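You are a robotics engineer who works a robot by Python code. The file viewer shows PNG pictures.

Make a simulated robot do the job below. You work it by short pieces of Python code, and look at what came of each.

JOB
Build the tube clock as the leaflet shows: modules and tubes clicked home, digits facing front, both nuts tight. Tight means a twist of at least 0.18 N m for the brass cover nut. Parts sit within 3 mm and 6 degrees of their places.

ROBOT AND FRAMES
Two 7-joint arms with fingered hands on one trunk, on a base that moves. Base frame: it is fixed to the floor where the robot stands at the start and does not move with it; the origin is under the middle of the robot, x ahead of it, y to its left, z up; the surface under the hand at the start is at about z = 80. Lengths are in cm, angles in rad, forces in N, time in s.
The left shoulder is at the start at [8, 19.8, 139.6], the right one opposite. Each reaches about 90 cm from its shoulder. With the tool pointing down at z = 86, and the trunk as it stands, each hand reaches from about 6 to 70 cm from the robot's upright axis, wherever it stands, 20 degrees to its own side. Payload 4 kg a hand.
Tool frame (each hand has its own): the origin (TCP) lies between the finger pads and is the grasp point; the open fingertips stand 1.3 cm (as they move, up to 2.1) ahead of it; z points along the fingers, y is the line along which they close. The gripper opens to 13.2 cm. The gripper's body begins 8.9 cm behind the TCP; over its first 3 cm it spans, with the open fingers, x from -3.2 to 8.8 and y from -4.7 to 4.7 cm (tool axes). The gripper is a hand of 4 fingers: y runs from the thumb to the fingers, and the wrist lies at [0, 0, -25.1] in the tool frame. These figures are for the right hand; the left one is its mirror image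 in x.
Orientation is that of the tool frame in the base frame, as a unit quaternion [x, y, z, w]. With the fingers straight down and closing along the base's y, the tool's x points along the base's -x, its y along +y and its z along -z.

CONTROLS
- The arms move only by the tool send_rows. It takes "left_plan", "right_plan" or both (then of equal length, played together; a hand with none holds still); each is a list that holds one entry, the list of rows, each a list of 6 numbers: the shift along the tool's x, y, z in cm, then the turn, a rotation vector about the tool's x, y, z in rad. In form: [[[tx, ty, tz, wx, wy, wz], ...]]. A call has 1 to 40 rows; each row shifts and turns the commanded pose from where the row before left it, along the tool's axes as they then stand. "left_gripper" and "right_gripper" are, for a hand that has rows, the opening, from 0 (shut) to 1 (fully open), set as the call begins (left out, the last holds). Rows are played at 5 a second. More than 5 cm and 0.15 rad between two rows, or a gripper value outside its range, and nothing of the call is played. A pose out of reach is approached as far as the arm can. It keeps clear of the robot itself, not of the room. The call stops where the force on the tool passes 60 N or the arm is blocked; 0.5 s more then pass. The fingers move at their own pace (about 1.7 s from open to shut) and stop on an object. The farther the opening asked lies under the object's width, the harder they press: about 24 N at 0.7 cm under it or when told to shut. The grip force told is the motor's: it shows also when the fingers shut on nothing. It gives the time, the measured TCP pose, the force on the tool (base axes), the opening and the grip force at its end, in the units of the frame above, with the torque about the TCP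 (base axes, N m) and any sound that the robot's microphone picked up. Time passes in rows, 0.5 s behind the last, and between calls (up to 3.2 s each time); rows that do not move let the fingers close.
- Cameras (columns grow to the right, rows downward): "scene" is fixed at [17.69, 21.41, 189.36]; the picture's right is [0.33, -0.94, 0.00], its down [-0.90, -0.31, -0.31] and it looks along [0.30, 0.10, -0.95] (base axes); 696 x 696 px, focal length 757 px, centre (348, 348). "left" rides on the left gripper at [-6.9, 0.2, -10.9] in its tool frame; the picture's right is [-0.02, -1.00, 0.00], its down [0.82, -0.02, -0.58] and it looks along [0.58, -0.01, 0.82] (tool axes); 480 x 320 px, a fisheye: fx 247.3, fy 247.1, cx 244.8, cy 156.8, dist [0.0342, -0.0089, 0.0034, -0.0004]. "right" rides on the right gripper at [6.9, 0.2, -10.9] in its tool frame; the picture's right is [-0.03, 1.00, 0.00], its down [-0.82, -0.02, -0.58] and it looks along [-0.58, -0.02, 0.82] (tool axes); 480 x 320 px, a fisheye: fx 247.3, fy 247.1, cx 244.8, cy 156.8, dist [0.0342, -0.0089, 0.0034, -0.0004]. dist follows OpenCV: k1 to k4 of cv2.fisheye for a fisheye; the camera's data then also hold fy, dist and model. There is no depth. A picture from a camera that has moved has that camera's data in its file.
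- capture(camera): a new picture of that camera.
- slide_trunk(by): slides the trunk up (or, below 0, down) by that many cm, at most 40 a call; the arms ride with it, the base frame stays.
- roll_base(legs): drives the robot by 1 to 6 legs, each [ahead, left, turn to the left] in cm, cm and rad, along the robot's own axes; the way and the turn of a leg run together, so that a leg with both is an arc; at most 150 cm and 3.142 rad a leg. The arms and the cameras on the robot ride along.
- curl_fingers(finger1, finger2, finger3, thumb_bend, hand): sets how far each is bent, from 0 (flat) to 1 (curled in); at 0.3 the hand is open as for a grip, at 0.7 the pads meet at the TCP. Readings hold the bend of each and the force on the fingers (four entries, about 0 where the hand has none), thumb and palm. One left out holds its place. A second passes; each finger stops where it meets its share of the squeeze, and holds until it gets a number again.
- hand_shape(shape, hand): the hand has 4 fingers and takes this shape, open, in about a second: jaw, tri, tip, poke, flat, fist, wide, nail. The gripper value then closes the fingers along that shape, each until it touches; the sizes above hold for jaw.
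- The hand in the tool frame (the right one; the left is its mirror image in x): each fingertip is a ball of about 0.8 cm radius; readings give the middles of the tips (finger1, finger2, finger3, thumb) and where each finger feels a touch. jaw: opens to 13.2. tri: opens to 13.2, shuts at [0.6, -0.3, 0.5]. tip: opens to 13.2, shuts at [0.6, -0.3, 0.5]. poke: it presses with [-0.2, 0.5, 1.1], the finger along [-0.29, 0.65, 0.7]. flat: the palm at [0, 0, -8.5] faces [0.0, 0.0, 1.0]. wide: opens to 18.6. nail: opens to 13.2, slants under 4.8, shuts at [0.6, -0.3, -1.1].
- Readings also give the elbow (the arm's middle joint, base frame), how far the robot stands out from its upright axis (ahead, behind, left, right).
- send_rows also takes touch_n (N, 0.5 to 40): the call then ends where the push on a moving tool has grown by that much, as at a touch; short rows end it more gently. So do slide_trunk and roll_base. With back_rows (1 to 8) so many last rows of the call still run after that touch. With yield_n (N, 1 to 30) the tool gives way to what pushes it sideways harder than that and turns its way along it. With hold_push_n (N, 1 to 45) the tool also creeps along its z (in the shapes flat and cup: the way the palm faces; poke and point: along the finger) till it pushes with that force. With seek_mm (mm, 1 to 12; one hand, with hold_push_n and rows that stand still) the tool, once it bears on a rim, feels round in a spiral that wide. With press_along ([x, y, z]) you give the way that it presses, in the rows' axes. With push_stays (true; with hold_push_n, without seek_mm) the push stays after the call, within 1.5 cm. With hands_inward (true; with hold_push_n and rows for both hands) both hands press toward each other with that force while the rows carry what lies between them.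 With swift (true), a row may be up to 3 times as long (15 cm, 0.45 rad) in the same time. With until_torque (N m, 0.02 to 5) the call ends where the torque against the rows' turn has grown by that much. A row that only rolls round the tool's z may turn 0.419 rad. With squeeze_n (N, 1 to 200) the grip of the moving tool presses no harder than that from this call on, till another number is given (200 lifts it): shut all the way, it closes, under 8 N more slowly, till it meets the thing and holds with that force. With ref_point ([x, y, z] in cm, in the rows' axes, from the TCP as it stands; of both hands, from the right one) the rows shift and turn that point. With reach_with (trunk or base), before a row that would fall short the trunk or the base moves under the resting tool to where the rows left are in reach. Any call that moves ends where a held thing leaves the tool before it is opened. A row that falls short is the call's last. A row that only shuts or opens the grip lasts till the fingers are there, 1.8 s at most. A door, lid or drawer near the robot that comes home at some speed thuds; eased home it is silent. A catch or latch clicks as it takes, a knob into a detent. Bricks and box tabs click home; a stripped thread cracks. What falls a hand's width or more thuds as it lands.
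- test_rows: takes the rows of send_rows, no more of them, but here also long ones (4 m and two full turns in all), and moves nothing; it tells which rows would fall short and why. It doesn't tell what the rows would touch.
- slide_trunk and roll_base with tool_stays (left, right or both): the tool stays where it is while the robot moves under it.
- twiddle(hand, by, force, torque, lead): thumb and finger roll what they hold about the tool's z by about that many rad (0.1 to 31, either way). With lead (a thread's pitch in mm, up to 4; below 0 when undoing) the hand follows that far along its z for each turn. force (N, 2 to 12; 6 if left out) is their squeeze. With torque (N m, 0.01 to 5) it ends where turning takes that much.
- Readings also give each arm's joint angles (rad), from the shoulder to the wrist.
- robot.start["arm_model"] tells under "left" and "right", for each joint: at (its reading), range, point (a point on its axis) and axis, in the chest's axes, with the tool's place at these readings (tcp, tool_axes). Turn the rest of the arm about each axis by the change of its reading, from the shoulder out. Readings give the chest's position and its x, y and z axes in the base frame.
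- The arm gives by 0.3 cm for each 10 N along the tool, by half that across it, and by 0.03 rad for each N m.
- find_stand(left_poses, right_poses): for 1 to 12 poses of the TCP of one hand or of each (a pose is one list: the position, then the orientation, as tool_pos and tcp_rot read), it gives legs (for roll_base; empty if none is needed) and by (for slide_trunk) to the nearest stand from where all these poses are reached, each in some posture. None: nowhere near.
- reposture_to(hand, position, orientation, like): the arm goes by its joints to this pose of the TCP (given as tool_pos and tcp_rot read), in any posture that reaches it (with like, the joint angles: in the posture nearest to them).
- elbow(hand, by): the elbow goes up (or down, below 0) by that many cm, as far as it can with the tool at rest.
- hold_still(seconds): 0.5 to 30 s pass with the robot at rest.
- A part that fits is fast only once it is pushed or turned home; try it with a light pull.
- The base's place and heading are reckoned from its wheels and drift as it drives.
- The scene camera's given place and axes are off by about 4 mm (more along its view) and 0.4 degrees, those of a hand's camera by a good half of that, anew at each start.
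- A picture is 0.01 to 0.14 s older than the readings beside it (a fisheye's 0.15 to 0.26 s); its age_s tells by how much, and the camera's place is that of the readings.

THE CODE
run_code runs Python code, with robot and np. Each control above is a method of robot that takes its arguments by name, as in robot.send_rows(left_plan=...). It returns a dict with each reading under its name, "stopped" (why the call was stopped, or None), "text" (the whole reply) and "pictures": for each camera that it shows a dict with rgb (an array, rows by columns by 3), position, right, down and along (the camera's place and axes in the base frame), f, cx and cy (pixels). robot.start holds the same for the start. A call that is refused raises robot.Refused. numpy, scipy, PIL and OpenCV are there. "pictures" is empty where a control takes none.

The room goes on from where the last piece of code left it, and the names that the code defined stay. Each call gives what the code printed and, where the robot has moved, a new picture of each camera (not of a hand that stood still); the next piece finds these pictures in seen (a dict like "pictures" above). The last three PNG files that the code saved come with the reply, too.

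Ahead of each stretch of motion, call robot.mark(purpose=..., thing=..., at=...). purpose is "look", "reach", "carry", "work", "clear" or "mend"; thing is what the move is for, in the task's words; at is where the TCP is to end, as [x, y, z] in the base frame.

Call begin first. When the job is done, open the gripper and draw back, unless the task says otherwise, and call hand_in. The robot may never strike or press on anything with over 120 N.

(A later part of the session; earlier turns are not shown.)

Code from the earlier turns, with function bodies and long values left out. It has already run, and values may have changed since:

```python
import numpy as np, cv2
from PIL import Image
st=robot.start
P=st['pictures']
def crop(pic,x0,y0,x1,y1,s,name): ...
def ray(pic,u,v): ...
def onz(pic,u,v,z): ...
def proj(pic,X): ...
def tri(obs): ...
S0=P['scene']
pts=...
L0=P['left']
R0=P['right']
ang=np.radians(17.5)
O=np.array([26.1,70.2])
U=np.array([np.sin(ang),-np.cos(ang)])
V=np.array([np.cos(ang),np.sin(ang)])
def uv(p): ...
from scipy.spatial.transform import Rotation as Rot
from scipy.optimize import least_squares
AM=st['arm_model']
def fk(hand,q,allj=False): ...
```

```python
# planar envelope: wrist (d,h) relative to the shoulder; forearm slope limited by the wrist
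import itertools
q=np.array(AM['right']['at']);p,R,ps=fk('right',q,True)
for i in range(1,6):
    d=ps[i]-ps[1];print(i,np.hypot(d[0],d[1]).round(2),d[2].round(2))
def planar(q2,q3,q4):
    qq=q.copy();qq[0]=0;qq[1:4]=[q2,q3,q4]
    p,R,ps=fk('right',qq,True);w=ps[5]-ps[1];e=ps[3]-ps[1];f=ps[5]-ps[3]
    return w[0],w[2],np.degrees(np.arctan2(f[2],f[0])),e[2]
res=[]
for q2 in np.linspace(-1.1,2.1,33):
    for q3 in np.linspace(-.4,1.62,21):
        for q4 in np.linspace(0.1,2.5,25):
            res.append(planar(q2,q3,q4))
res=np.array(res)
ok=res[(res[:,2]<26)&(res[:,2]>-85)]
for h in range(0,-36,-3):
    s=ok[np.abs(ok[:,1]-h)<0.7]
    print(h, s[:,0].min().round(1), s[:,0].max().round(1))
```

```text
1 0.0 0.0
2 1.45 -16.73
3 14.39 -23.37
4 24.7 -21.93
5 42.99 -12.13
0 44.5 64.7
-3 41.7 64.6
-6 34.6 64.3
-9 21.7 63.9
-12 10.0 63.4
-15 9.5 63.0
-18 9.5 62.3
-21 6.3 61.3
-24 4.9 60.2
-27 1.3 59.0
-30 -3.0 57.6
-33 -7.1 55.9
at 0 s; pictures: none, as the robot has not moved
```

```python
print(st['right_tool_pos'],st['right_tcp_rot'],st['robot x, y, heading'])
def xy(u,v): return O+u*U+v*V
def leg_to(cur,tgt):
    th=tgt[2]-cur[2];c,s=np.cos(cur[2]),np.sin(cur[2])
    d=np.array([[c,s],[-s,c]])@(np.array(tgt[:2])-np.array(cur[:2]))
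    if abs(th)>1e-4:
        Vm=np.array([[np.sin(th),-(1-np.cos(th))],[1-np.cos(th),np.sin(th)]])/th
        d=np.linalg.solve(Vm,d)
    return [float(d[0]),float(d[1]),float(th)]
HEAD=ang+np.radians(22)
tg=[*xy(20.5,-46),HEAD]
leg=leg_to(st['robot x, y, heading'],tg);print(tg,leg)
robot.mark(purpose='reach',thing='stand at the tube clock',at=[float(tg[0]+46*np.cos(HEAD)),float(tg[1]+46*np.sin(HEAD)),102.2])
r=robot.roll_base(legs=[leg])
print(r['text']); print(uv(r['robot x, y, heading']))
```

```text
[45.98, 0.94, 102.21] [0.0, 1.0, 0.0, -0.001] [-0.25, 0.06, -0.003]
[np.float64(-11.60651084458084), np.float64(36.816335732464786), np.float64(0.6894050545377601)] [1.7083778594858035, 39.21292920186671, 0.6924050545377601]
clock: 4.0
left_tool_pos: [-10.54, 89.98, 102.1]
left_tcp_rot: [-0.347, 0.938, -0.002, 0.0]
left_wrist_force: [-1.1, -1.0, -0.8]
left_torque: [-0.05, -0.01, -0.03]
left_width: 13.18
left_gripper_force: 0.1
left_shape: jaw
left_bend: [0.3, 0.3, 0.3, 0.3]
left_finger forces: [0.0, 0.0, 0.0, 0.1, 0.0, 0.0]
left_fingertips: [[-1.77, 7.34, 0.5], [1.69, 7.44, 0.45], [1.86, -7.34, 0.52], [-1.73, -7.47, 0.43]]
left_joint angles: [0.611, -0.691, 1.557, 1.131, 1.107, -2.651, 2.066]
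left_elbow: [-17.85, 61.28, 118.37]
right_tool_pos: [21.99, 67.6, 102.2]
right_tcp_rot: [-0.348, 0.938, -0.002, -0.001]
right_wrist_force: [-0.2, 0.1, 0.7]
right_torque: [0.06, -0.02, 0.0]
right_width: 13.19
right_gripper_force: 0.1
right_shape: jaw
right_bend: [0.3, 0.3, 0.3, 0.3]
right_finger forces: [0.0, 0.1, 0.0, 0.0, 0.1, 0.1]
right_fingertips: [[1.85, 7.39, 0.54], [-1.82, 7.38, 0.56], [-1.83, -7.46, 0.45], [1.76, -7.37, 0.53]]
right_joint angles: [-0.499, -0.099, 1.089, 1.068, 1.85, 2.857, 0.778]
right_elbow: [12.0, 40.58, 116.05]
trunk travel left (down, up): [-80.1, 3.9]
robot x, y, heading: [-12.21, 37.03, 0.705]
stands out: [52.1, 27.5, 47.6, 28.7]
chest position: [-12.08, 37.35, 139.22]
chest axes: [[0.7584, 0.6518, -0.0016], [-0.6518, 0.7584, -0.0022], [-0.0002, 0.0027, 1.0]]
[ 20.11475208 -46.51130775]
at 4 s; pictures: scene, right, left
```

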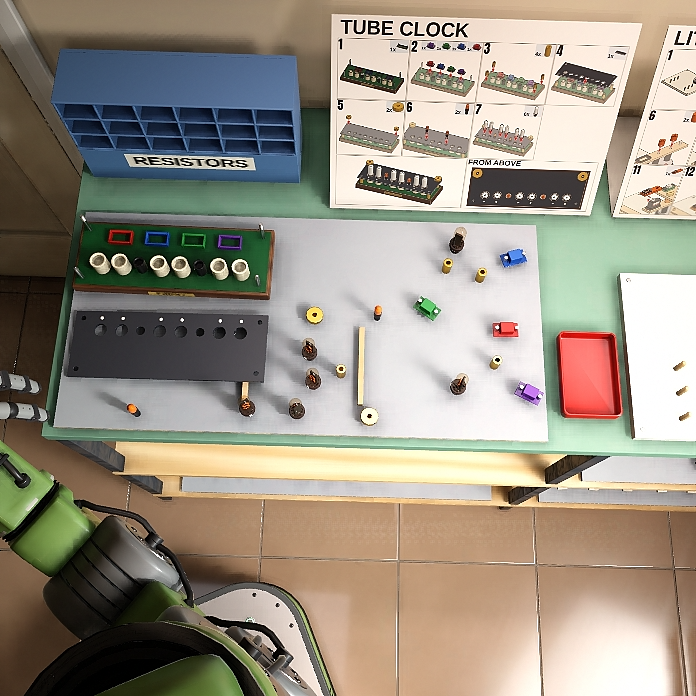

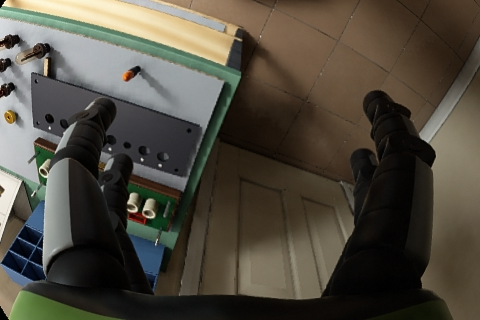

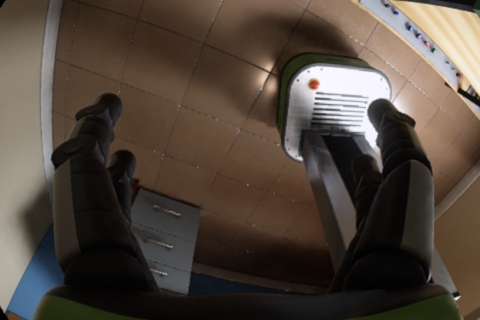

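```python
def avgcap(cam,n=4):
    ps=[robot.capture(camera=cam) for i in range(n)]
    ps=[p['pictures'][cam] if 'pictures' in p else p for p in ps]
    o=dict(ps[-1]);o['rgb']=np.clip(np.mean([p['rgb'].astype(float) for p in ps],0)+.5,0,255).astype(np.uint8)
    return o
c=robot.capture(camera='scene');print(c.keys())
S1=avgcap('scene',4);R1=avgcap('right',3)
print({k:v for k,v in S1.items() if k!='rgb'})
def crop(pic,x0,y0,x1,y1,s,name,gamma=1.0):
    im=pic['rgb'] if isinstance(pic,dict) else pic
    c=np.ascontiguousarray(im[y0:y1,x0:x1])
    c=cv2.resize(c,None,fx=s,fy=s,interpolation=cv2.INTER_CUBIC)
    if gamma!=1: c=(255*(c/255.)**gamma).astype(np.uint8)
    Image.fromarray(c).save(name); return c
crop(S1,60,205,285,310,7,'a.png',0.8)
crop(S1,60,300,340,430,6,'b.png',0.7)
crop(R1,0,20,240,260,6,'c.png',0.7)
```

```text
dict_keys(['stopped', 'text', 'taken', 'pictures'])
{'position': array([ 17.69,  21.41, 189.36]), 'right': array([ 0.3304, -0.9438,  0.    ]), 'down': array([-0.8961, -0.3137, -0.3141]), 'along': array([ 0.2964,  0.1038, -0.9494]), 'f': 757.2, 'cx': 348.0, 'cy': 348.0, 'age_s': 0.014}
at 4 s; pictures: a.png, b.png, c.png
```

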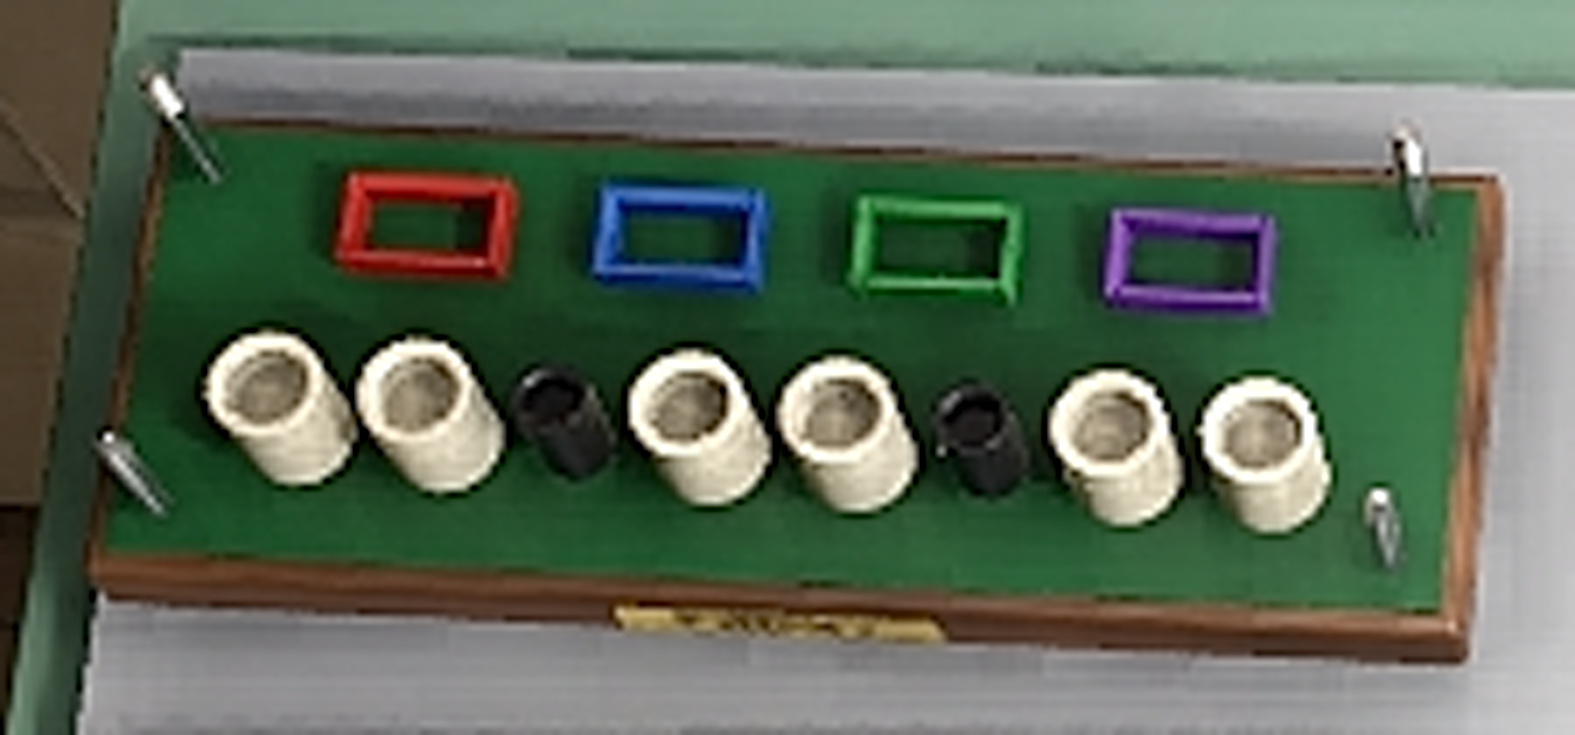

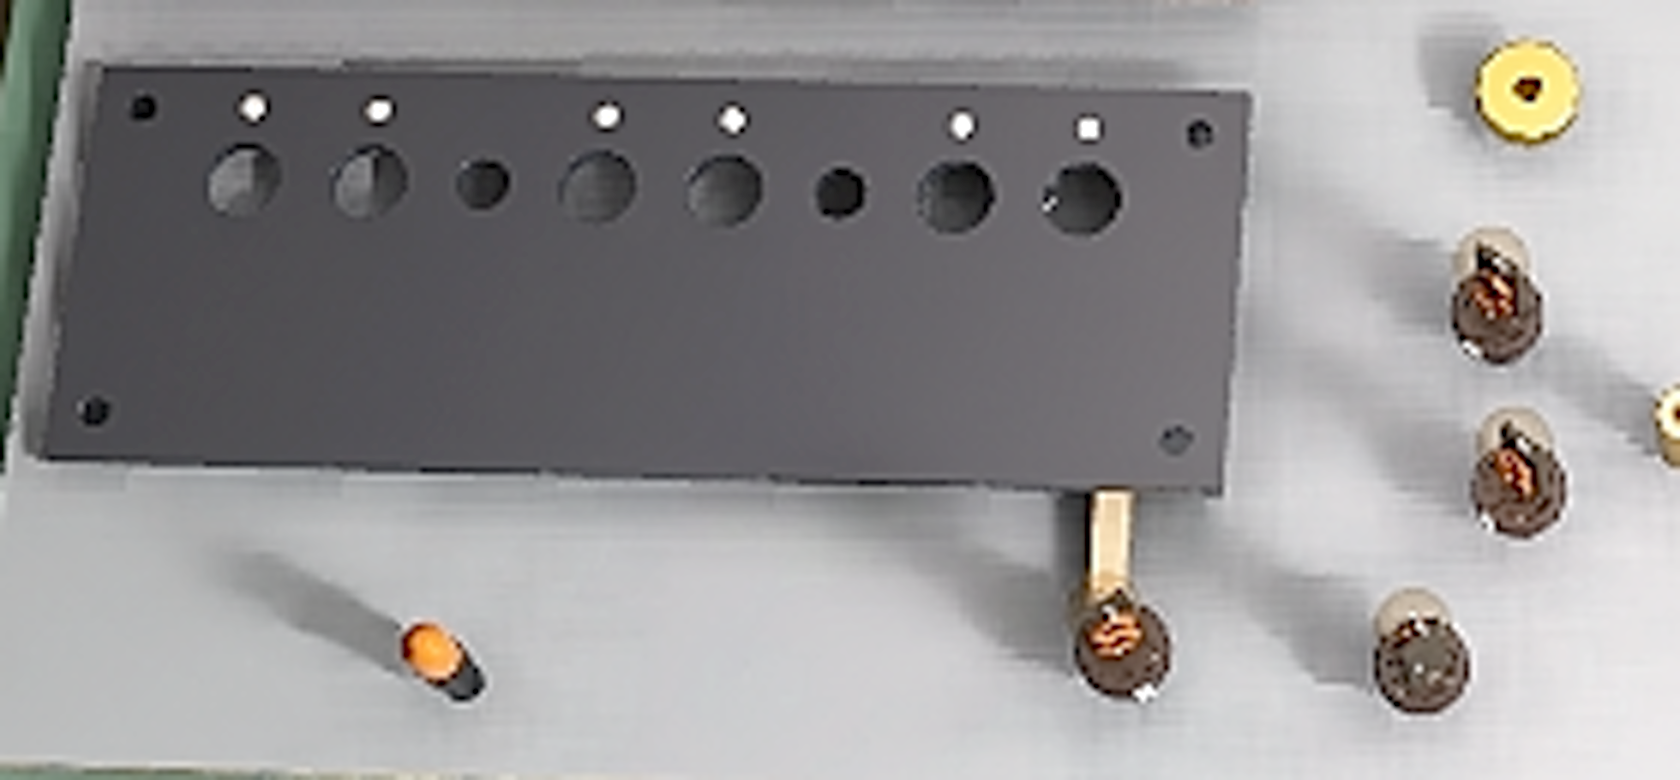

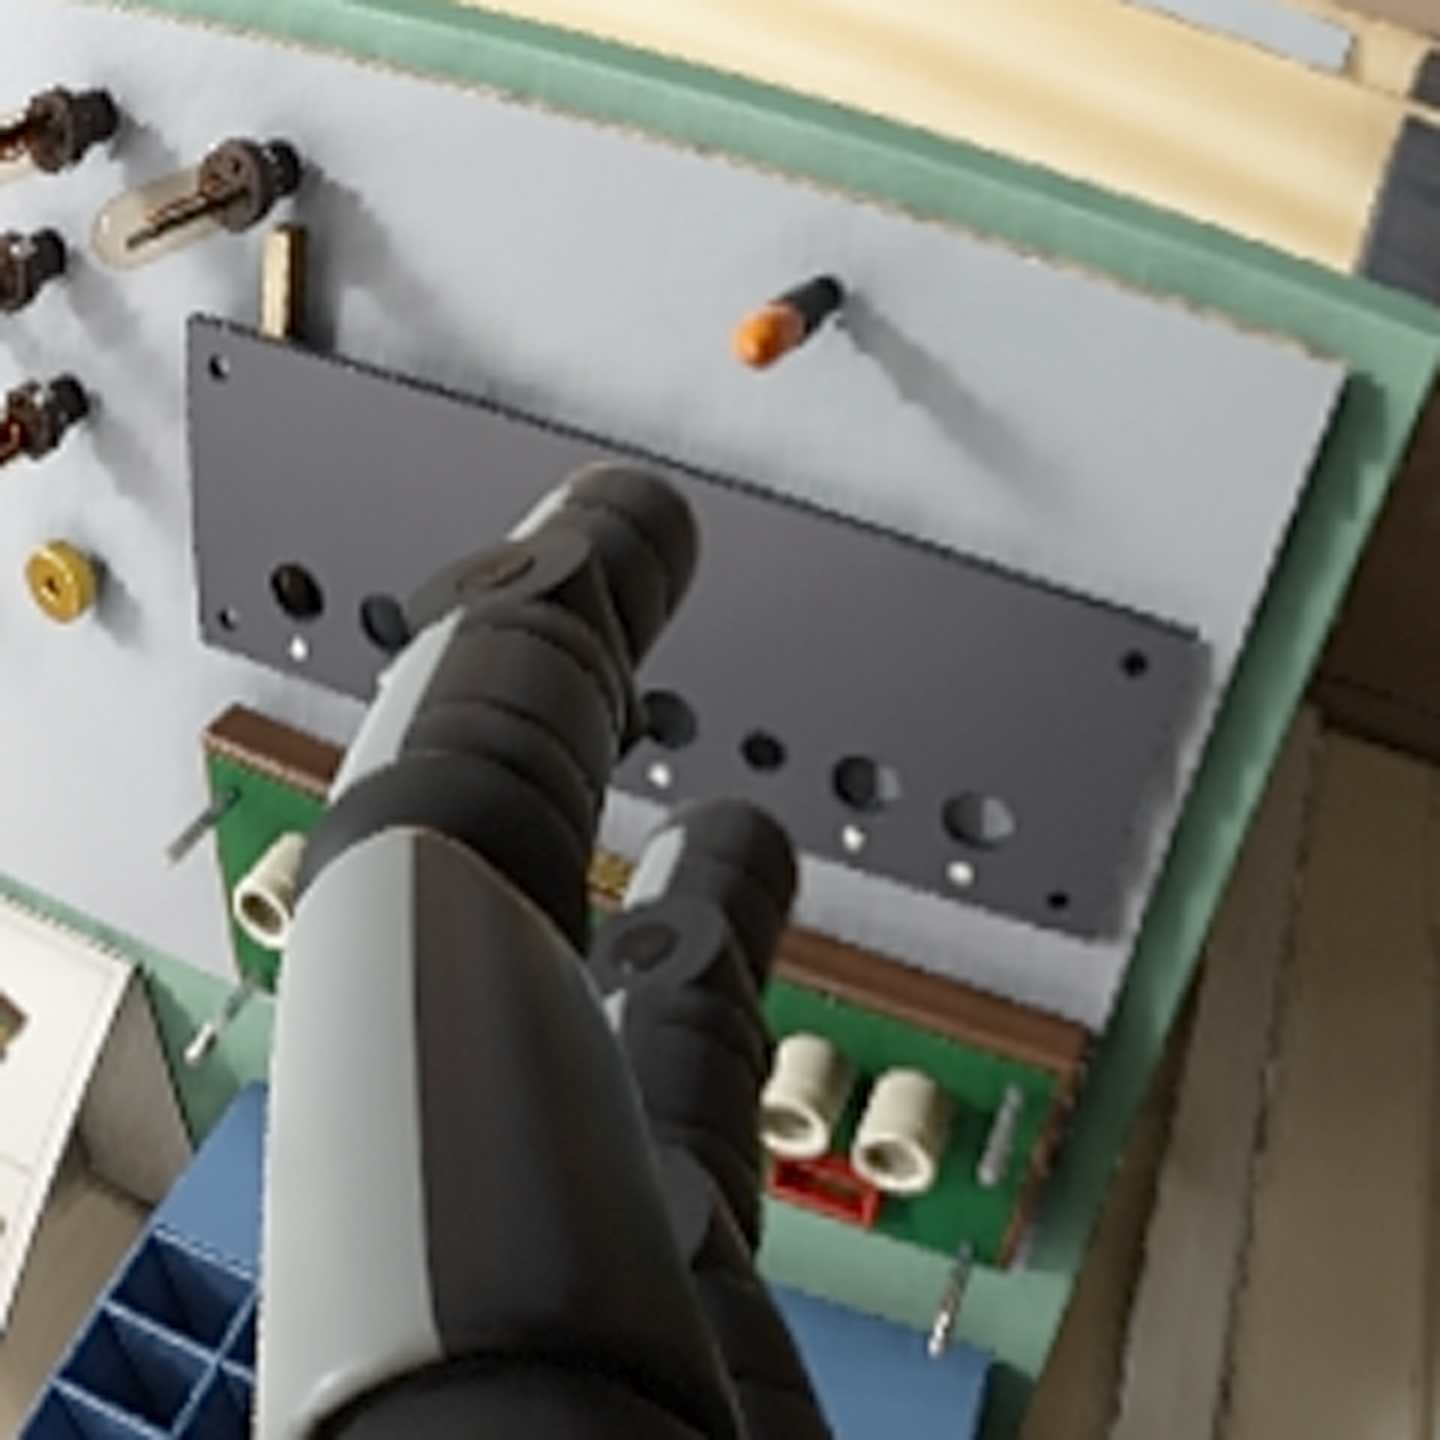

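```python
for z in (22,26,30): print(z,uv(onz(S1,255,582,z)).round(1),uv(onz(S1,270,583,z)).round(1))
for z in (5,10,15,20): print('shelf',z,uv(onz(S1,260,500,z)).round(1))
for nm,(u,v) in {'studBL':(60+220/7,205+180/7),'studBR':(60+1424/7,205+232/7),'studFL':(60+168/7,205+513/7),'studFR':(60+1388/7,205+565/7)}.items():
    print(nm,uv(onz(S1,u,v,80.7)).round(1))
print(tri([(S1,60+1176/6-.5,300+439/6-.5),(R1,219/6-.5,20+367/6-.5)]))
print(tri([(S1,60+94/6-.5,300+411/6-.5),(R1,1134/6-.5,20+663/6-.5)]))
print(tri([(S1,60+253/6-.5,300+106/6-.5),(R1,960/6-.5,20+874/6-.5)]))
print(tri([(S1,60+1088/6-.5,300+128/6-.5),(R1,298/6-.5,20+650/6-.5)]))
print(tri([(S1,60+1528/6-.5,300+90/6-.5),(R1,52/6-.5,20+587/6-.5)]))
print(tri([(S1,54,426),(R1,1350/6-.5,20+362/6-.5)]))
```

```text
22 [ 24.3 -20. ] [ 27.4 -20.1]
26 [ 24.7 -20.1] [ 27.8 -20.2]
30 [ 25.2 -20.1] [ 28.2 -20.2]
shelf 5 [22.1 -0.9]
shelf 10 [22.7 -1.5]
shelf 15 [23.3 -2.1]
shelf 20 [23.9 -2.7]
studBL [ 1.4 31.6]
studBR [28.9 31.2]
studFL [ 1.4 23.4]
studFR [28.6 23. ]
(array([41.84454884, 43.77666789, 84.74569724]), [array([1.1, 4.5]), array([0.1, 4.5])])
(array([33.87978924, 67.92530926, 85.41792476]), [array([3.3, 4.8]), array([1.5, 6. ])])
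(array([42.40382892, 67.82555925, 84.65757668]), [array([4.4, 4.9]), array([2.3, 5.7])])
(array([48.4898627 , 48.53072742, 84.83182337]), [array([2.1, 4.9]), array([0.8, 4.7])])
(array([53.05531702, 38.80664587, 84.53959337]), [array([1.8, 4.9]), array([0.5, 4.2])])
(array([25.2444386 , 67.16101753, 85.98990241]), [array([1. , 3.7]), array([-0.3,  4.6])])
at 4 s; pictures: none, as the robot has not moved
```

```python
corr=[((60+1176/6-.5,300+439/6-.5,80.2),(219/6-.5,20+367/6-.5)),
((60+94/6-.5,300+411/6-.5,79.4),(1134/6-.5,20+663/6-.5)),
((60+253/6-.5,300+106/6-.5,79.4),(960/6-.5,20+874/6-.5)),
((60+1088/6-.5,300+128/6-.5,80.1),(298/6-.5,20+650/6-.5)),
((60+1528/6-.5,300+90/6-.5,80),(52/6-.5,20+587/6-.5)),
((60+143/6-.5,300+107/6-.5,79.4),(1058/6-.5,20+901/6-.5)),
((54,426,79),(1350/6-.5,20+362/6-.5))]
def moved(pic,dx,dy,dth,c):
    Rz=Rot.from_rotvec([0,0,dth]).as_matrix();o=dict(pic)
    c=np.array([c[0],c[1],0]);o['position']=Rz@(np.array(pic['position'])-c)+c+[dx,dy,0]
    for k in('right','down','along'):o[k]=Rz@np.array(pic[k])
    return o
bp=r['robot x, y, heading']
def f(x):
    p=moved(R1,x[0],x[1],x[2],bp)
    return np.concatenate([proj(p,onz(S1,a[0],a[1],a[2]+x[3]))-b for a,b in corr])
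s=least_squares(f,[0,0,0,0]);print(s.x,np.degrees(s.x[2]),s.fun.round(1))
print(uv(np.array(bp[:2])+s.x[:2]),np.degrees(bp[2]+s.x[2]-ang))
```

```text
[0.18019748 1.69071402 0.01227183 2.84185968] 0.7031241024291444 [-0.9 -0.   1.   0.3  1.   0.1  0.1 -0.5  0.1 -0.7  0.7  0.4 -1.8  0.2]
[ 18.55647588 -45.83104285] 23.596648659152184
at 4 s; pictures: none, as the robot has not moved
```

```python
corr0=[((290+397/5-0.5,210+1029/5-0.5,1.0),(220+996/5-.5,223/5-.5)),
((290+123/5-0.5,210+524/5-0.5,1.0),(220+1180/5-.5,618/5-.5)),
((290+1289/5-.5,210+1158/5-.5,0),(220+68/5-.5,352/5-.5)),
((290+1228/5-.5,210+76/5-.5,0),(220+360/5-.5,1158/5-.5)),
((290+1038/5-.5,210+749/5-.5,3),(220+457/5-.5,677/5-.5)),
((290+255/5-.5,210+794/5-.5,3),(220+1137/5-.5,428/5-.5)),
((290+963/5-.5,210+309/5-.5,3),(220+571/5-.5,995/5-.5)),
((290+350/5-.5,210+970/5-.5,1),(220+1026/5-.5,275/5-.5)),
((290+361/5-.5,210+586/5-.5,1),(220+1022/5-.5,622/5-.5))]
def f0(x):
    p=moved(R0,x[0],x[1],x[2],[0,0])
    return np.concatenate([proj(p,onz(S1,a[0],a[1],a[2]+x[3]))-b for a,b in corr0])
s=least_squares(f0,[0,0,0,80]);print(s.x,np.degrees(s.x[2]),s.fun.round(1))
corrL=[((290+397/5-0.5,210+1029/5-0.5,1.0),(1436/4-.5,58/4-.5)),
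((50+86/5-.5,200+882/5-.5,.3),(214/4-.5,335/4-.5)),
((50+137/5-.5,200+554/5-.5,.3),(108/4-.5,116/4-.5)),
((50+260/5-.5,200+589/5-.5,.3),(174/4-.5,88/4-.5)),
((50+366/5-.5,200+592/5-.5,.4),(228/4-.5,45/4-.5)),
((60+1222/6-.5,300+494/6-.5,1.2),(898/4-.5,20/4-.5))]
def fL(x):
    p=moved(L0,x[0],x[1],x[2],[0,0])
    return np.concatenate([proj(p,onz(S1,a[0],a[1],a[2]+x[3]))-b for a,b in corrL])
s=least_squares(fL,[0,0,0,80]);print(s.x,np.degrees(s.x[2]),s.fun.round(1))
print(R1['position'],R0['position'])
```

```text
[1.56162438e-01 2.12882016e+00 7.62337141e-05 8.12573981e+01] 0.004367870073142968 [-1.6  0.3 -1.1  0.  -0.4 -0.8  0.4 -0.4  0.3  0.3  0.9 -0.1  0.7  0.7
  0.6 -0.1  0.1  0.2]
[-4.79860095e-01  1.81740637e+00 -7.57964869e-03  8.09464122e+01] -0.43428188002029716 [-0.8 -0.8 -0.3  1.1 -0.6 -0.4  0.  -0.4  0.2 -0.4  1.   1. ]
[ 16.68  63.37 113.17] [ 38.99   1.02 113.06]
at 4 s; pictures: none, as the robot has not moved
```

```python
LOG=[]
def log(r,tag=''):
    global cur
    cur=r; LOG.append((tag,{k:v for k,v in r.items() if k not in('pictures',)}))
    return r
robot.mark(purpose='reach',thing='stand at the tube clock',at=[35.4,70.8,102.2])
r=log(robot.roll_base(legs=[[12.3,-6.3,0.0]]))
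print(r['text']); print(uv(r['robot x, y, heading']))
```

```text
clock: 6.0
left_tool_pos: [2.57, 93.03, 102.07]
left_tcp_rot: [-0.348, 0.937, 0.0, -0.001]
left_wrist_force: [0.3, 0.2, 0.0]
left_torque: [0.01, 0.04, 0.01]
left_width: 13.18
left_gripper_force: 0.1
left_shape: jaw
left_bend: [0.3, 0.3, 0.3, 0.3]
left_finger forces: [0.0, 0.0, 0.0, 0.0, 0.0, 0.0]
left_fingertips: [[-1.77, 7.34, 0.5], [1.69, 7.44, 0.45], [1.86, -7.34, 0.52], [-1.73, -7.47, 0.43]]
left_joint angles: [0.611, -0.695, 1.559, 1.133, 1.107, -2.651, 2.066]
left_elbow: [-4.5, 64.56, 118.23]
right_tool_pos: [35.4, 70.69, 102.15]
right_tcp_rot: [-0.35, 0.937, -0.002, -0.002]
right_wrist_force: [-0.3, -0.8, 0.6]
right_torque: [0.01, 0.02, -0.04]
right_width: 13.19
right_gripper_force: 0.0
right_shape: jaw
right_bend: [0.3, 0.3, 0.3, 0.3]
right_finger forces: [0.1, 0.1, 0.1, 0.1, 0.1, 0.0]
right_fingertips: [[1.85, 7.39, 0.54], [-1.82, 7.38, 0.56], [-1.83, -7.46, 0.45], [1.76, -7.37, 0.53]]
right_joint angles: [-0.499, -0.101, 1.091, 1.07, 1.848, 2.857, 0.778]
right_elbow: [24.81, 43.71, 116.31]
trunk travel left (down, up): [-80.1, 3.9]
robot x, y, heading: [1.34, 40.05, 0.714]
stands out: [52.2, 27.5, 47.4, 28.9]
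chest position: [1.35, 40.27, 139.21]
chest axes: [[0.7562, 0.6543, -0.0029], [-0.6543, 0.7562, -0.0003], [0.002, 0.0022, 1.0]]
[ 21.30909047 -32.68031156]
at 6 s; pictures: scene, right, left
```

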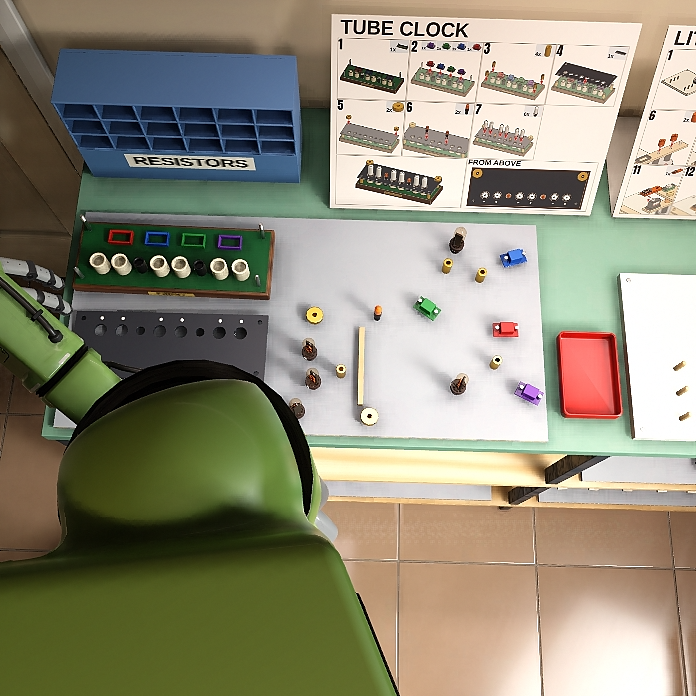

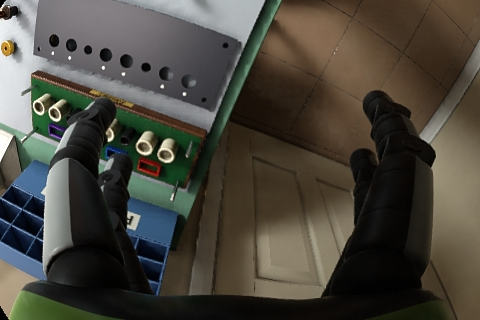

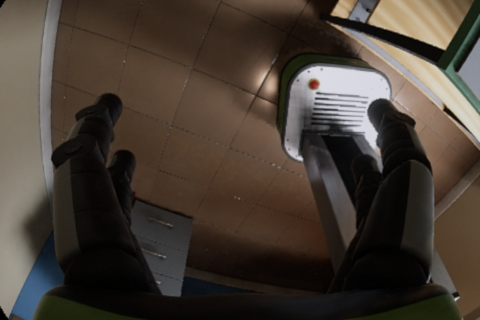

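```python
PICS={}
def grab(tag,cam='right',n=3):
    p=avgcap(cam,n);p['tool_pos']=np.array(cur[cam+'_tool_pos']) if cam!='scene' else None
    if cam!='scene':
        p['tool_R']=Rot.from_quat(cur[cam+'_tcp_rot']).as_matrix();p['tips']=np.array(cur[cam+'_fingertips'])
    PICS[tag]=p;return p
R2=grab('R2')
crop(R2,0,0,250,240,6,'c.png',0.7)
M=np.array([[U[0],U[1],0],[V[0],V[1],0],[0,0,1.]])   # world->table axes
O3=np.array([O[0],O[1],0.])
def T(p): return M@(np.array(p,float)-O3)
def W(t): return M.T@np.array(t,float)+O3
def Rpsi(psi):
    a=np.radians(psi);x=np.array([np.cos(a),np.sin(a),0]);z=np.array([0,0,-1.]);y=np.cross(z,x)
    return M.T@np.stack([x,y,z],1)
def pose(hand='right'):
    return np.array(cur[hand+'_tool_pos']),Rot.from_quat(cur[hand+'_tcp_rot']).as_matrix()
def psi_of(R):
    x=M@R[:,0];return np.degrees(np.arctan2(x[1],x[0]))
def show(hand='right',r=None):
    r=r or cur
    p=np.array(r[hand+'_tool_pos']);R=Rot.from_quat(r[hand+'_tcp_rot']).as_matrix()
    print(f"t={r['clock']} uvz={T(p).round(2)} psi={psi_of(R):.1f} tilt={np.degrees((M@R[:,2])[:2]).round(2)} F={(M@np.array(r[hand+'_wrist_force'])).round(1)} Tq={(M@np.array(r[hand+'_torque'])).round(2)} w={r[hand+'_width']} g={r[hand+'_gripper_force']} ff={r[hand+'_finger forces']} stop={r['stopped']}")
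    print('   q',r[hand+'_joint angles'],'elbow',T(r[hand+'_elbow']).round(1),'chest z',r['chest position'][2])
    known=('clock','left_','right_','trunk travel','robot x','stands out','chest ')
    ex=[l for l in r['text'].split('\n') if not l.startswith(known)]
    if ex: print('   >>',' | '.join(ex))
show();show('left')
```

```text
t=6.0 uvz=[  2.33   9.02 102.15] psi=-66.5 tilt=[ 0.24 -0.22] F=[ 0.7 -0.5  0.6] Tq=[-0.02  0.02 -0.04] w=13.19 g=0.0 ff=[0.1, 0.1, 0.1, 0.1, 0.1, 0.0] stop=None
   q [-0.499, -0.101, 1.091, 1.07, 1.848, 2.857, 0.778] elbow [ 24.9  -9.2 116.3] chest z 139.21
t=6.0 uvz=[-28.85 -15.58 102.07] psi=-66.8 tilt=[ 0.01 -0.11] F=[-0.1  0.3  0. ] Tq=[-0.04  0.02  0.01] w=13.18 g=0.1 ff=[0.0, 0.0, 0.0, 0.0, 0.0, 0.0] stop=None
   q [0.611, -0.695, 1.559, 1.133, 1.107, -2.651, 2.066] elbow [ -3.8 -30.9 118.2] chest z 139.21
at 6 s; pictures: c.png
```

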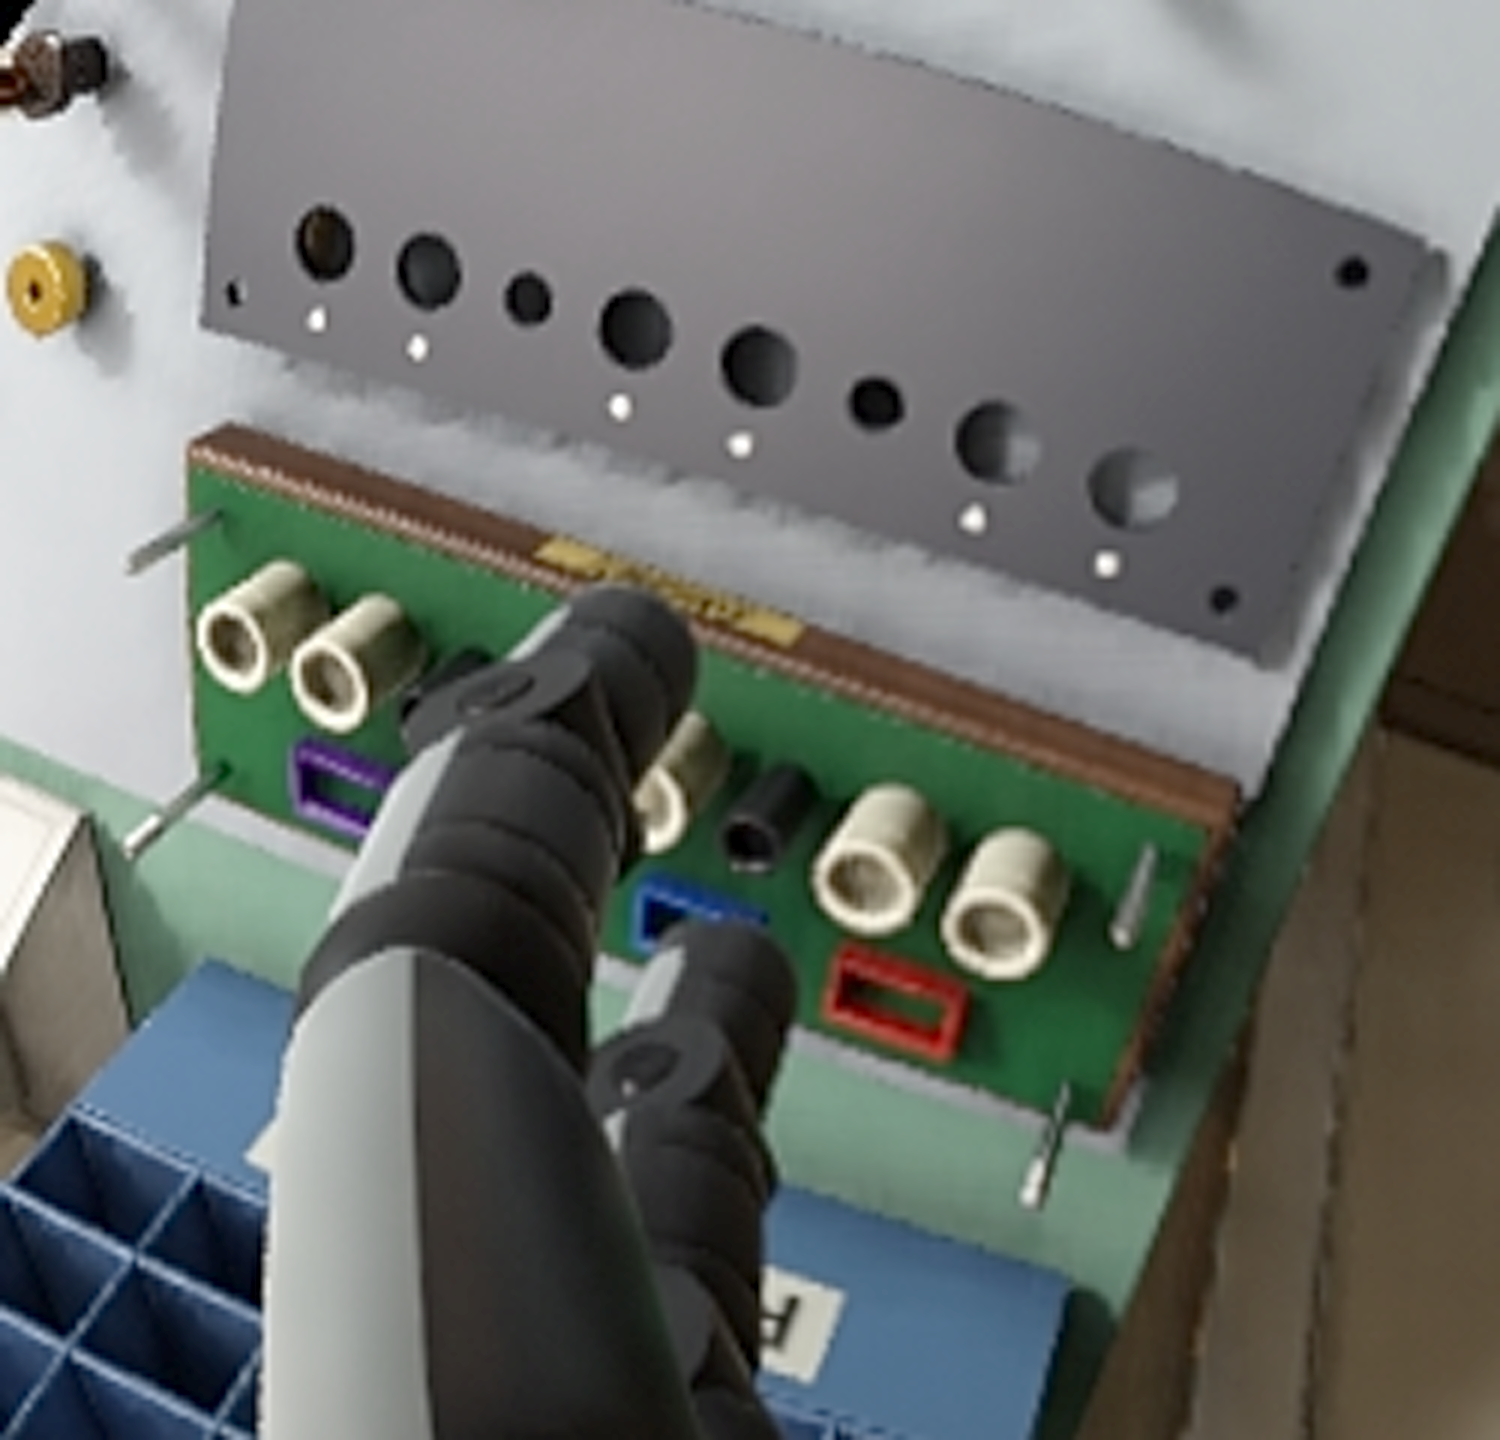

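```python
R0=dict(R0);R0['tool_pos']=np.array(st['right_tool_pos']);R0['tool_R']=Rot.from_quat(st['right_tcp_rot']).as_matrix()
R1['tool_pos']=np.array([21.99,67.6,102.2]);R1['tool_R']=Rot.from_quat([-0.348,0.938,-0.002,-0.001]).as_matrix()
PICS['R0']=R0;PICS['R1']=R1;PICS['S']=S1
OBS={}
def ob(tag,x0,y0,s,**kw):
    for k,(a,b) in kw.items(): OBS[(tag,k)]=np.array([x0+a/s-.5,y0+b/s-.5])
ob('S',60,300,6,d1=(253,106),d2=(379,109),d3=(607,116),d4=(733,119),d5=(961,125),d6=(1088,128),chFR=(1176,439),chFL=(94,411),chBL=(143,107),chBR=(1199,133),nut1=(1528,90),chl1=(483,185),chl2=(840,194))
ob('S',60,205,7,k1=(266,388),k2=(416,395),k3=(686,404),k4=(836,412),k5=(1108,424),k6=(1258,432),l1=(552,402),l2=(974,420),tFL=(108,440),tFR=(1378,497),tBL=(153,77),tBR=(1404,135),fBL=(220,180),fBR=(1424,232),fFL=(166,511),fFR=(1388,563),mred=(427,219),mblue=(681,232),mgreen=(937,244),mpurple=(1191,256))
ob('S',290,210,5,nut2=(397,1029),matFR=(1289,1158),matBR=(1228,76),sp3=(1038,749),sp4=(255,794),sp2=(963,309),sp1=(792,263))
ob('R0',220,0,5,nut2=(996,223),nut1=(1180,618),matFR=(68,352),matBR=(360,1158),sp3=(457,677),sp4=(1137,428),sp2=(571,995))
ob('R1',0,20,6,chFR=(219,367),chFL=(1134,663),d1=(960,874),d2=(852,836),d3=(659,774),d6=(298,650),nut1=(52,587),chBL=(1058,901),k1=(893,1158),tFL=(988,1178),tBL=(938,1350),tFR=(173,858),tBR=(193,1058),chl1=(762,751))
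ob('R2',0,0,6,d1=(1106,564),d2=(973,519),d3=(739,444),d4=(620,406),d5=(418,346),d6=(317,319),chFL=(1352,272),chBL=(1224,599),nut1=(35,290),chl1=(877,404),chl2=(528,298),k1=(994,930),k2=(863,885),k5=(329,684),k6=(234,643),l1=(752,840),tFL=(1121,940),tBL=(1030,1198),tFR=(131,567),tBR=(128,850),fFL=(1154,846),fBL=(1068,1084),fFR=(220,514),fBR=(228,768),mred=(893,1009))
CAL={'cam':np.zeros(6),'scene':np.zeros(6),'pose':{},'X':{}}
def campose(tag,cam=None,scene=None,pn=None):
    p=PICS[tag];C=np.array(p['position']);Rc=np.stack([p['right'],p['down'],p['along']],1)
    if p.get('tool_pos') is None:
        s=CAL['scene'] if scene is None else scene
        C=C+s[:3];Rc=Rot.from_rotvec(s[3:]).as_matrix()@Rc
    else:
        c=CAL['cam'] if cam is None else cam
        C=C+p['tool_R']@c[:3];Rc=Rot.from_rotvec(p['tool_R']@c[3:]).as_matrix()@Rc
        n=CAL['pose'].get(tag) if pn is None else pn
        if n is not None:
            Rn=Rot.from_rotvec(n[3:]).as_matrix();C=Rn@(C-p['tool_pos'])+p['tool_pos']+n[:3];Rc=Rn@Rc
    o={k:p[k] for k in p if k in('f','fy','cx','cy','dist','rgb','tool_pos','tool_R','tips')}
    o.update(position=C,right=Rc[:,0],down=Rc[:,1],along=Rc[:,2]);return o
SIG={}
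ZP={}
def BA(verbose=True):
    from scipy.sparse import lil_matrix
    cnt={}
    for (t,n) in OBS: cnt[n]=cnt.get(n,0)+1
    names=[n for n in cnt if cnt[n]>=2];tags=sorted({t for t,n in OBS if n in names})
    ht=[t for t in tags if PICS[t].get('tool_pos') is not None]
    for n in names:
        if n not in CAL['X']:
            t=[t for t in tags if (t,n) in OBS][-1];CAL['X'][n]=onz(campose(t),*OBS[(t,n)],83)
    x0=np.concatenate([CAL['cam'],CAL['scene']]+[CAL['pose'].get(t,np.zeros(6)) for t in ht]+[CAL['X'][n] for n in names])
    o=12+6*len(ht);by={t:[i for i,n in enumerate(names) if (t,n) in OBS] for t in tags}
    ov={t:np.array([OBS[(t,names[i])] for i in by[t]]) for t in tags}
    sg={t:np.array([SIG.get((t,names[i]),SIG.get(names[i],1.0)) for i in by[t]])[:,None]*(0.35 if t=='S' else 0.45) for t in tags}
    def f(x):
        X=x[o:].reshape(-1,3);res=[]
        for t in tags:
            pn=x[12+6*ht.index(t):18+6*ht.index(t)] if t in ht else None
            res.append(((np.atleast_2d(proj(campose(t,x[:6],x[6:12],pn),X[by[t]]))-ov[t])/sg[t]).ravel())
        res.append(x[:6]/np.array([.3,.3,.3,.005,.005,.005]));res.append(x[6:12]/np.array([1.5,1.5,1,.012,.012,.02]))
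        for i,t in enumerate(ht):
            s=[1,1,.1,.004,.004,.02] if t in('R0','R1') else [.05,.05,.05,.003,.003,.003]
            res.append(x[12+6*i:18+6*i]/np.array(s))
        return np.concatenate(res)
    s=least_squares(f,x0,loss='soft_l1',f_scale=2.0,x_scale='jac');x=s.x
    CAL['cam']=x[:6];CAL['scene']=x[6:12]
    for i,t in enumerate(ht):CAL['pose'][t]=x[12+6*i:18+6*i]
    for i,n in enumerate(names):CAL['X'][n]=x[o+3*i:o+3*i+3]
    cov=np.linalg.inv(s.jac.T@s.jac);sd=np.sqrt(np.diag(cov))
    print('cam',x[:3].round(2),np.degrees(x[3:6]).round(2),'sd',sd[:3].round(2),np.degrees(sd[3:6]).round(2));print('scene',x[6:9].round(2),np.degrees(x[9:12]).round(2))
    if verbose:
        for t in ht:print(t,CAL['pose'][t][:3].round(2),np.degrees(CAL['pose'][t][3:]).round(2))
        for i,n in enumerate(names):
            e={t:np.abs(proj(campose(t),CAL['X'][n])-OBS[(t,n)]).max().round(1) for t in tags if (t,n) in OBS}
            print(n,T(CAL['X'][n]).round(2),sd[o+3*i:o+3*i+3].round(2),{k:float(v) for k,v in e.items() if v>0.9})
BA()
```

```text
cam [-0.03 -0.   -0.03] [-0.08  0.08 -0.09] sd [0.29 0.29 0.3 ] [0.18 0.25 0.27]
scene [-0.22 -0.99 -0.35] [-0.48 -0.04 -0.89]
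R0 [-0.39 -0.2   0.01] [ 0.05  0.02 -0.95]
R1 [ 0.32 -0.09 -0.03] [ 0.07  0.05 -0.28]
R2 [0.   0.   0.01] [-0.05 -0.01  0.06]
d1 [ 8.19 16.05 82.32] [0.39 0.33 0.51] {}
d2 [11.35 16.01 82.31] [0.39 0.33 0.5 ] {}
d3 [17.1  15.87 82.55] [0.4  0.33 0.49] {}
d4 [20.26 15.82 82.59] [0.41 0.34 0.5 ] {}
d5 [25.98 15.69 82.79] [0.42 0.36 0.49] {}
d6 [29.15 15.64 82.9 ] [0.43 0.37 0.49] {}
chFR [31.77  7.64 82.82] [0.4  0.39 0.49] {}
chFL [ 5.24  8.06 82.26] [0.35 0.32 0.52] {}
chBL [ 5.42 15.99 82.22] [0.39 0.34 0.52] {}
nut1 [40.04 16.88 82.83] [0.47 0.43 0.49] {}
chl1 [14.15 14.06 82.38] [0.38 0.33 0.5 ] {}
chl2 [23.08 13.88 82.64] [0.4  0.35 0.49] {}
k1 [ 7.96 23.52 86.45] [0.43 0.34 0.47] {}
k2 [11.14 23.4  86.52] [0.43 0.34 0.48] {}
k5 [25.75 23.05 86.42] [0.46 0.36 0.47] {}
k6 [28.92 22.93 86.37] [0.47 0.37 0.47] {}
l1 [13.97 23.37 86.33] [0.43 0.34 0.47] {}
tFL [ 5.14 21.86 87.44] [0.41 0.35 0.47] {}
tFR [31.63 21.14 87.23] [0.46 0.38 0.46] {}
tBL [ 5.39 29.81 88.24] [0.46 0.37 0.47] {}
tBR [31.89 28.96 88.32] [0.51 0.39 0.46] {}
fBL [ 5.42 29.65 83.92] [0.48 0.38 0.52] {}
fBR [31.85 28.99 83.81] [0.52 0.39 0.5 ] {}
fFL [ 5.12 21.89 83.6 ] [0.42 0.35 0.53] {}
fFR [31.49 21.06 83.89] [0.46 0.38 0.49] {}
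mred [10.28 28.47 84.56] [0.47 0.36 0.5 ] {}
nut2 [48.35  1.57 82.83] [0.43 0.5  0.51] {}
matFR [74.01 -1.51 81.88] [0.58 0.73 1.11] {}
matBR [74.53 33.28 81.38] [0.77 0.69 0.62] {}
sp3 [66.86  9.91 84.17] [0.54 0.63 0.56] {}
sp4 [44.16  8.14 84.24] [0.44 0.47 0.5 ] {}
sp2 [65.27 23.87 84.03] [0.62 0.61 0.54] {}
at 6 s; pictures: none, as the robot has not moved
```

```python
from scipy.spatial.transform import Slerp
def rows_from(poses):
    rows=[]
    for (p0,R0_),(p1,R1_) in zip(poses[:-1],poses[1:]):
        rows.append([*map(float,R0_.T@(p1-p0)),*map(float,Rot.from_matrix(R0_.T@R1_).as_rotvec())])
    return rows
def path(p0,R0_,pts,R1_=None,dpsi=None,step=4.0,rstep=0.13,rad=4.0,rwin=(0.,1.),nmin=1,ease=True):
    """polyline with rounded corners; the turn is spread over the share rwin of the way"""
    P_=[np.array(p0,float)]+[np.array(p,float) for p in pts];dense=[P_[0]]
    for i in range(1,len(P_)-1):
        a,b,c=P_[i-1],P_[i],P_[i+1];la,lc=np.linalg.norm(b-a),np.linalg.norm(c-b)
        ra=min(rad,la*(0.5 if i>1 else 0.6));rc=min(rad,lc*(0.5 if i<len(P_)-2 else 0.6))
        s=b+(a-b)/la*ra;e=b+(c-b)/lc*rc
        for t in np.linspace(0,1,12):dense.append((1-t)**2*s+2*t*(1-t)*b+t*t*e)
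    dense.append(P_[-1]);dense=np.array(dense)
    sl=np.concatenate([[0],np.cumsum(np.linalg.norm(np.diff(dense,axis=0),axis=1))]);L=max(sl[-1],1e-6)
    if R1_ is None:R1_=R0_
    if dpsi is None: dpsi=((psi_of(R1_)-psi_of(R0_)+180)%360)-180
    Rz=lambda a:Rot.from_rotvec([0,0,np.radians(a)]).as_matrix()
    rest=Rot.from_matrix((Rz(dpsi)@R0_).T@R1_).as_rotvec();tot=abs(np.radians(dpsi))+np.linalg.norm(rest)
    ss=np.linspace(0,1,400);fr=np.clip((ss-rwin[0])/(rwin[1]-rwin[0]),0,1)
    cost=np.concatenate([[0],np.cumsum(np.maximum(np.diff(ss)*L/step,np.diff(fr)*tot/rstep))])
    n=max(nmin,int(np.ceil(cost[-1]+(1.2 if ease and cost[-1]>2 else 0))))
    w=np.ones(n)
    if ease and n>3: w[0]=0.5;w[-1]=0.35
    c=np.cumsum(w)/w.sum()*cost[-1];si=np.interp(c,cost,ss);si[-1]=1
    out=[(P_[0],R0_)]
    for s in si:
        p=np.array([np.interp(s*L,sl,dense[:,k]) for k in range(3)]);f=np.interp(s,ss,fr)
        out.append((p,Rz(dpsi*f)@R0_@Rot.from_rotvec(rest*f).as_matrix()))
    return out
def send(rows,hand='right',grip=None,tag='',quiet=False,**kw):
    a={hand+'_plan':[rows]}
    if grip is not None:a[hand+'_gripper']=float(np.clip(grip,0,1))
    r=log(robot.send_rows(**a,**kw),tag)
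    if not quiet:show(hand)
    return r
def plan(pts,psi=None,hand='right',R=None,**kw):
    p0,R0_=pose(hand)
    R1_=R if R is not None else (Rpsi(psi) if psi is not None else R0_)
    return rows_from(path(p0,R0_,[W(p) for p in pts],R1_,**kw))
def test(rows,hand='right'):
    t=robot.test_rows(**{hand+'_plan':[rows]});print('test:',t['text'][:400]);return t
def mark(purpose,thing,t): robot.mark(purpose=purpose,thing=thing,at=[round(float(x),2) for x in W(t)])
def S_at(u,v,z): return T(onz(campose('S'),u,v,z))
for k,(a,b) in dict(red=(1087,577),blue=(1127,222),green=(690,470)).items(): print(k,S_at(290+a/5-.5,210+b/5-.5,84).round(2))
red0=S_at(290+1087/5-.5,210+577/5-.5,84)
tgt=[red0[0]-0.6,red0[1]-0.3,100.5]
mark('reach','red module',tgt)
r=log(robot.hand_shape(shape='tip',hand='right'));show();print(r['right_fingertips'],r['right_bend'])
rows=plan([[35,22,102],tgt],psi=-2,rad=20);print(len(rows));test(rows)
```

```text
red [68.6  15.33 84.  ]
blue [70.4  26.87 84.  ]
green [56.92 18.5  84.  ]
t=6.9 uvz=[  2.25   8.75 102.29] psi=-66.5 tilt=[ 0.23 -0.1 ] F=[-0.5 -0.4 -0.2] Tq=[-0.01  0.   -0.02] w=13.19 g=0.0 ff=[0.0, 0.0, 0.1, 0.0, 0.1, 0.1] stop=None
   q [-0.499, -0.099, 1.089, 1.07, 1.85, 2.857, 0.778] elbow [ 24.9  -9.2 116.3] chest z 139.3
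[[1.85, 7.39, 0.54], [-1.82, 7.38, 0.56], [-1.83, -7.46, 0.45], [1.76, -7.37, 0.53]] [0.3, 0.3, 0.3, 0.3]
19
test: every row is in reach
right fingertips at the last pose, as now bent (base frame): [[54.3, 6.0, 99.8], [53.3, 9.5, 99.8], [67.6, 13.4, 99.8], [68.5, 9.9, 99.8]]
at 7 s; pictures: scene
```

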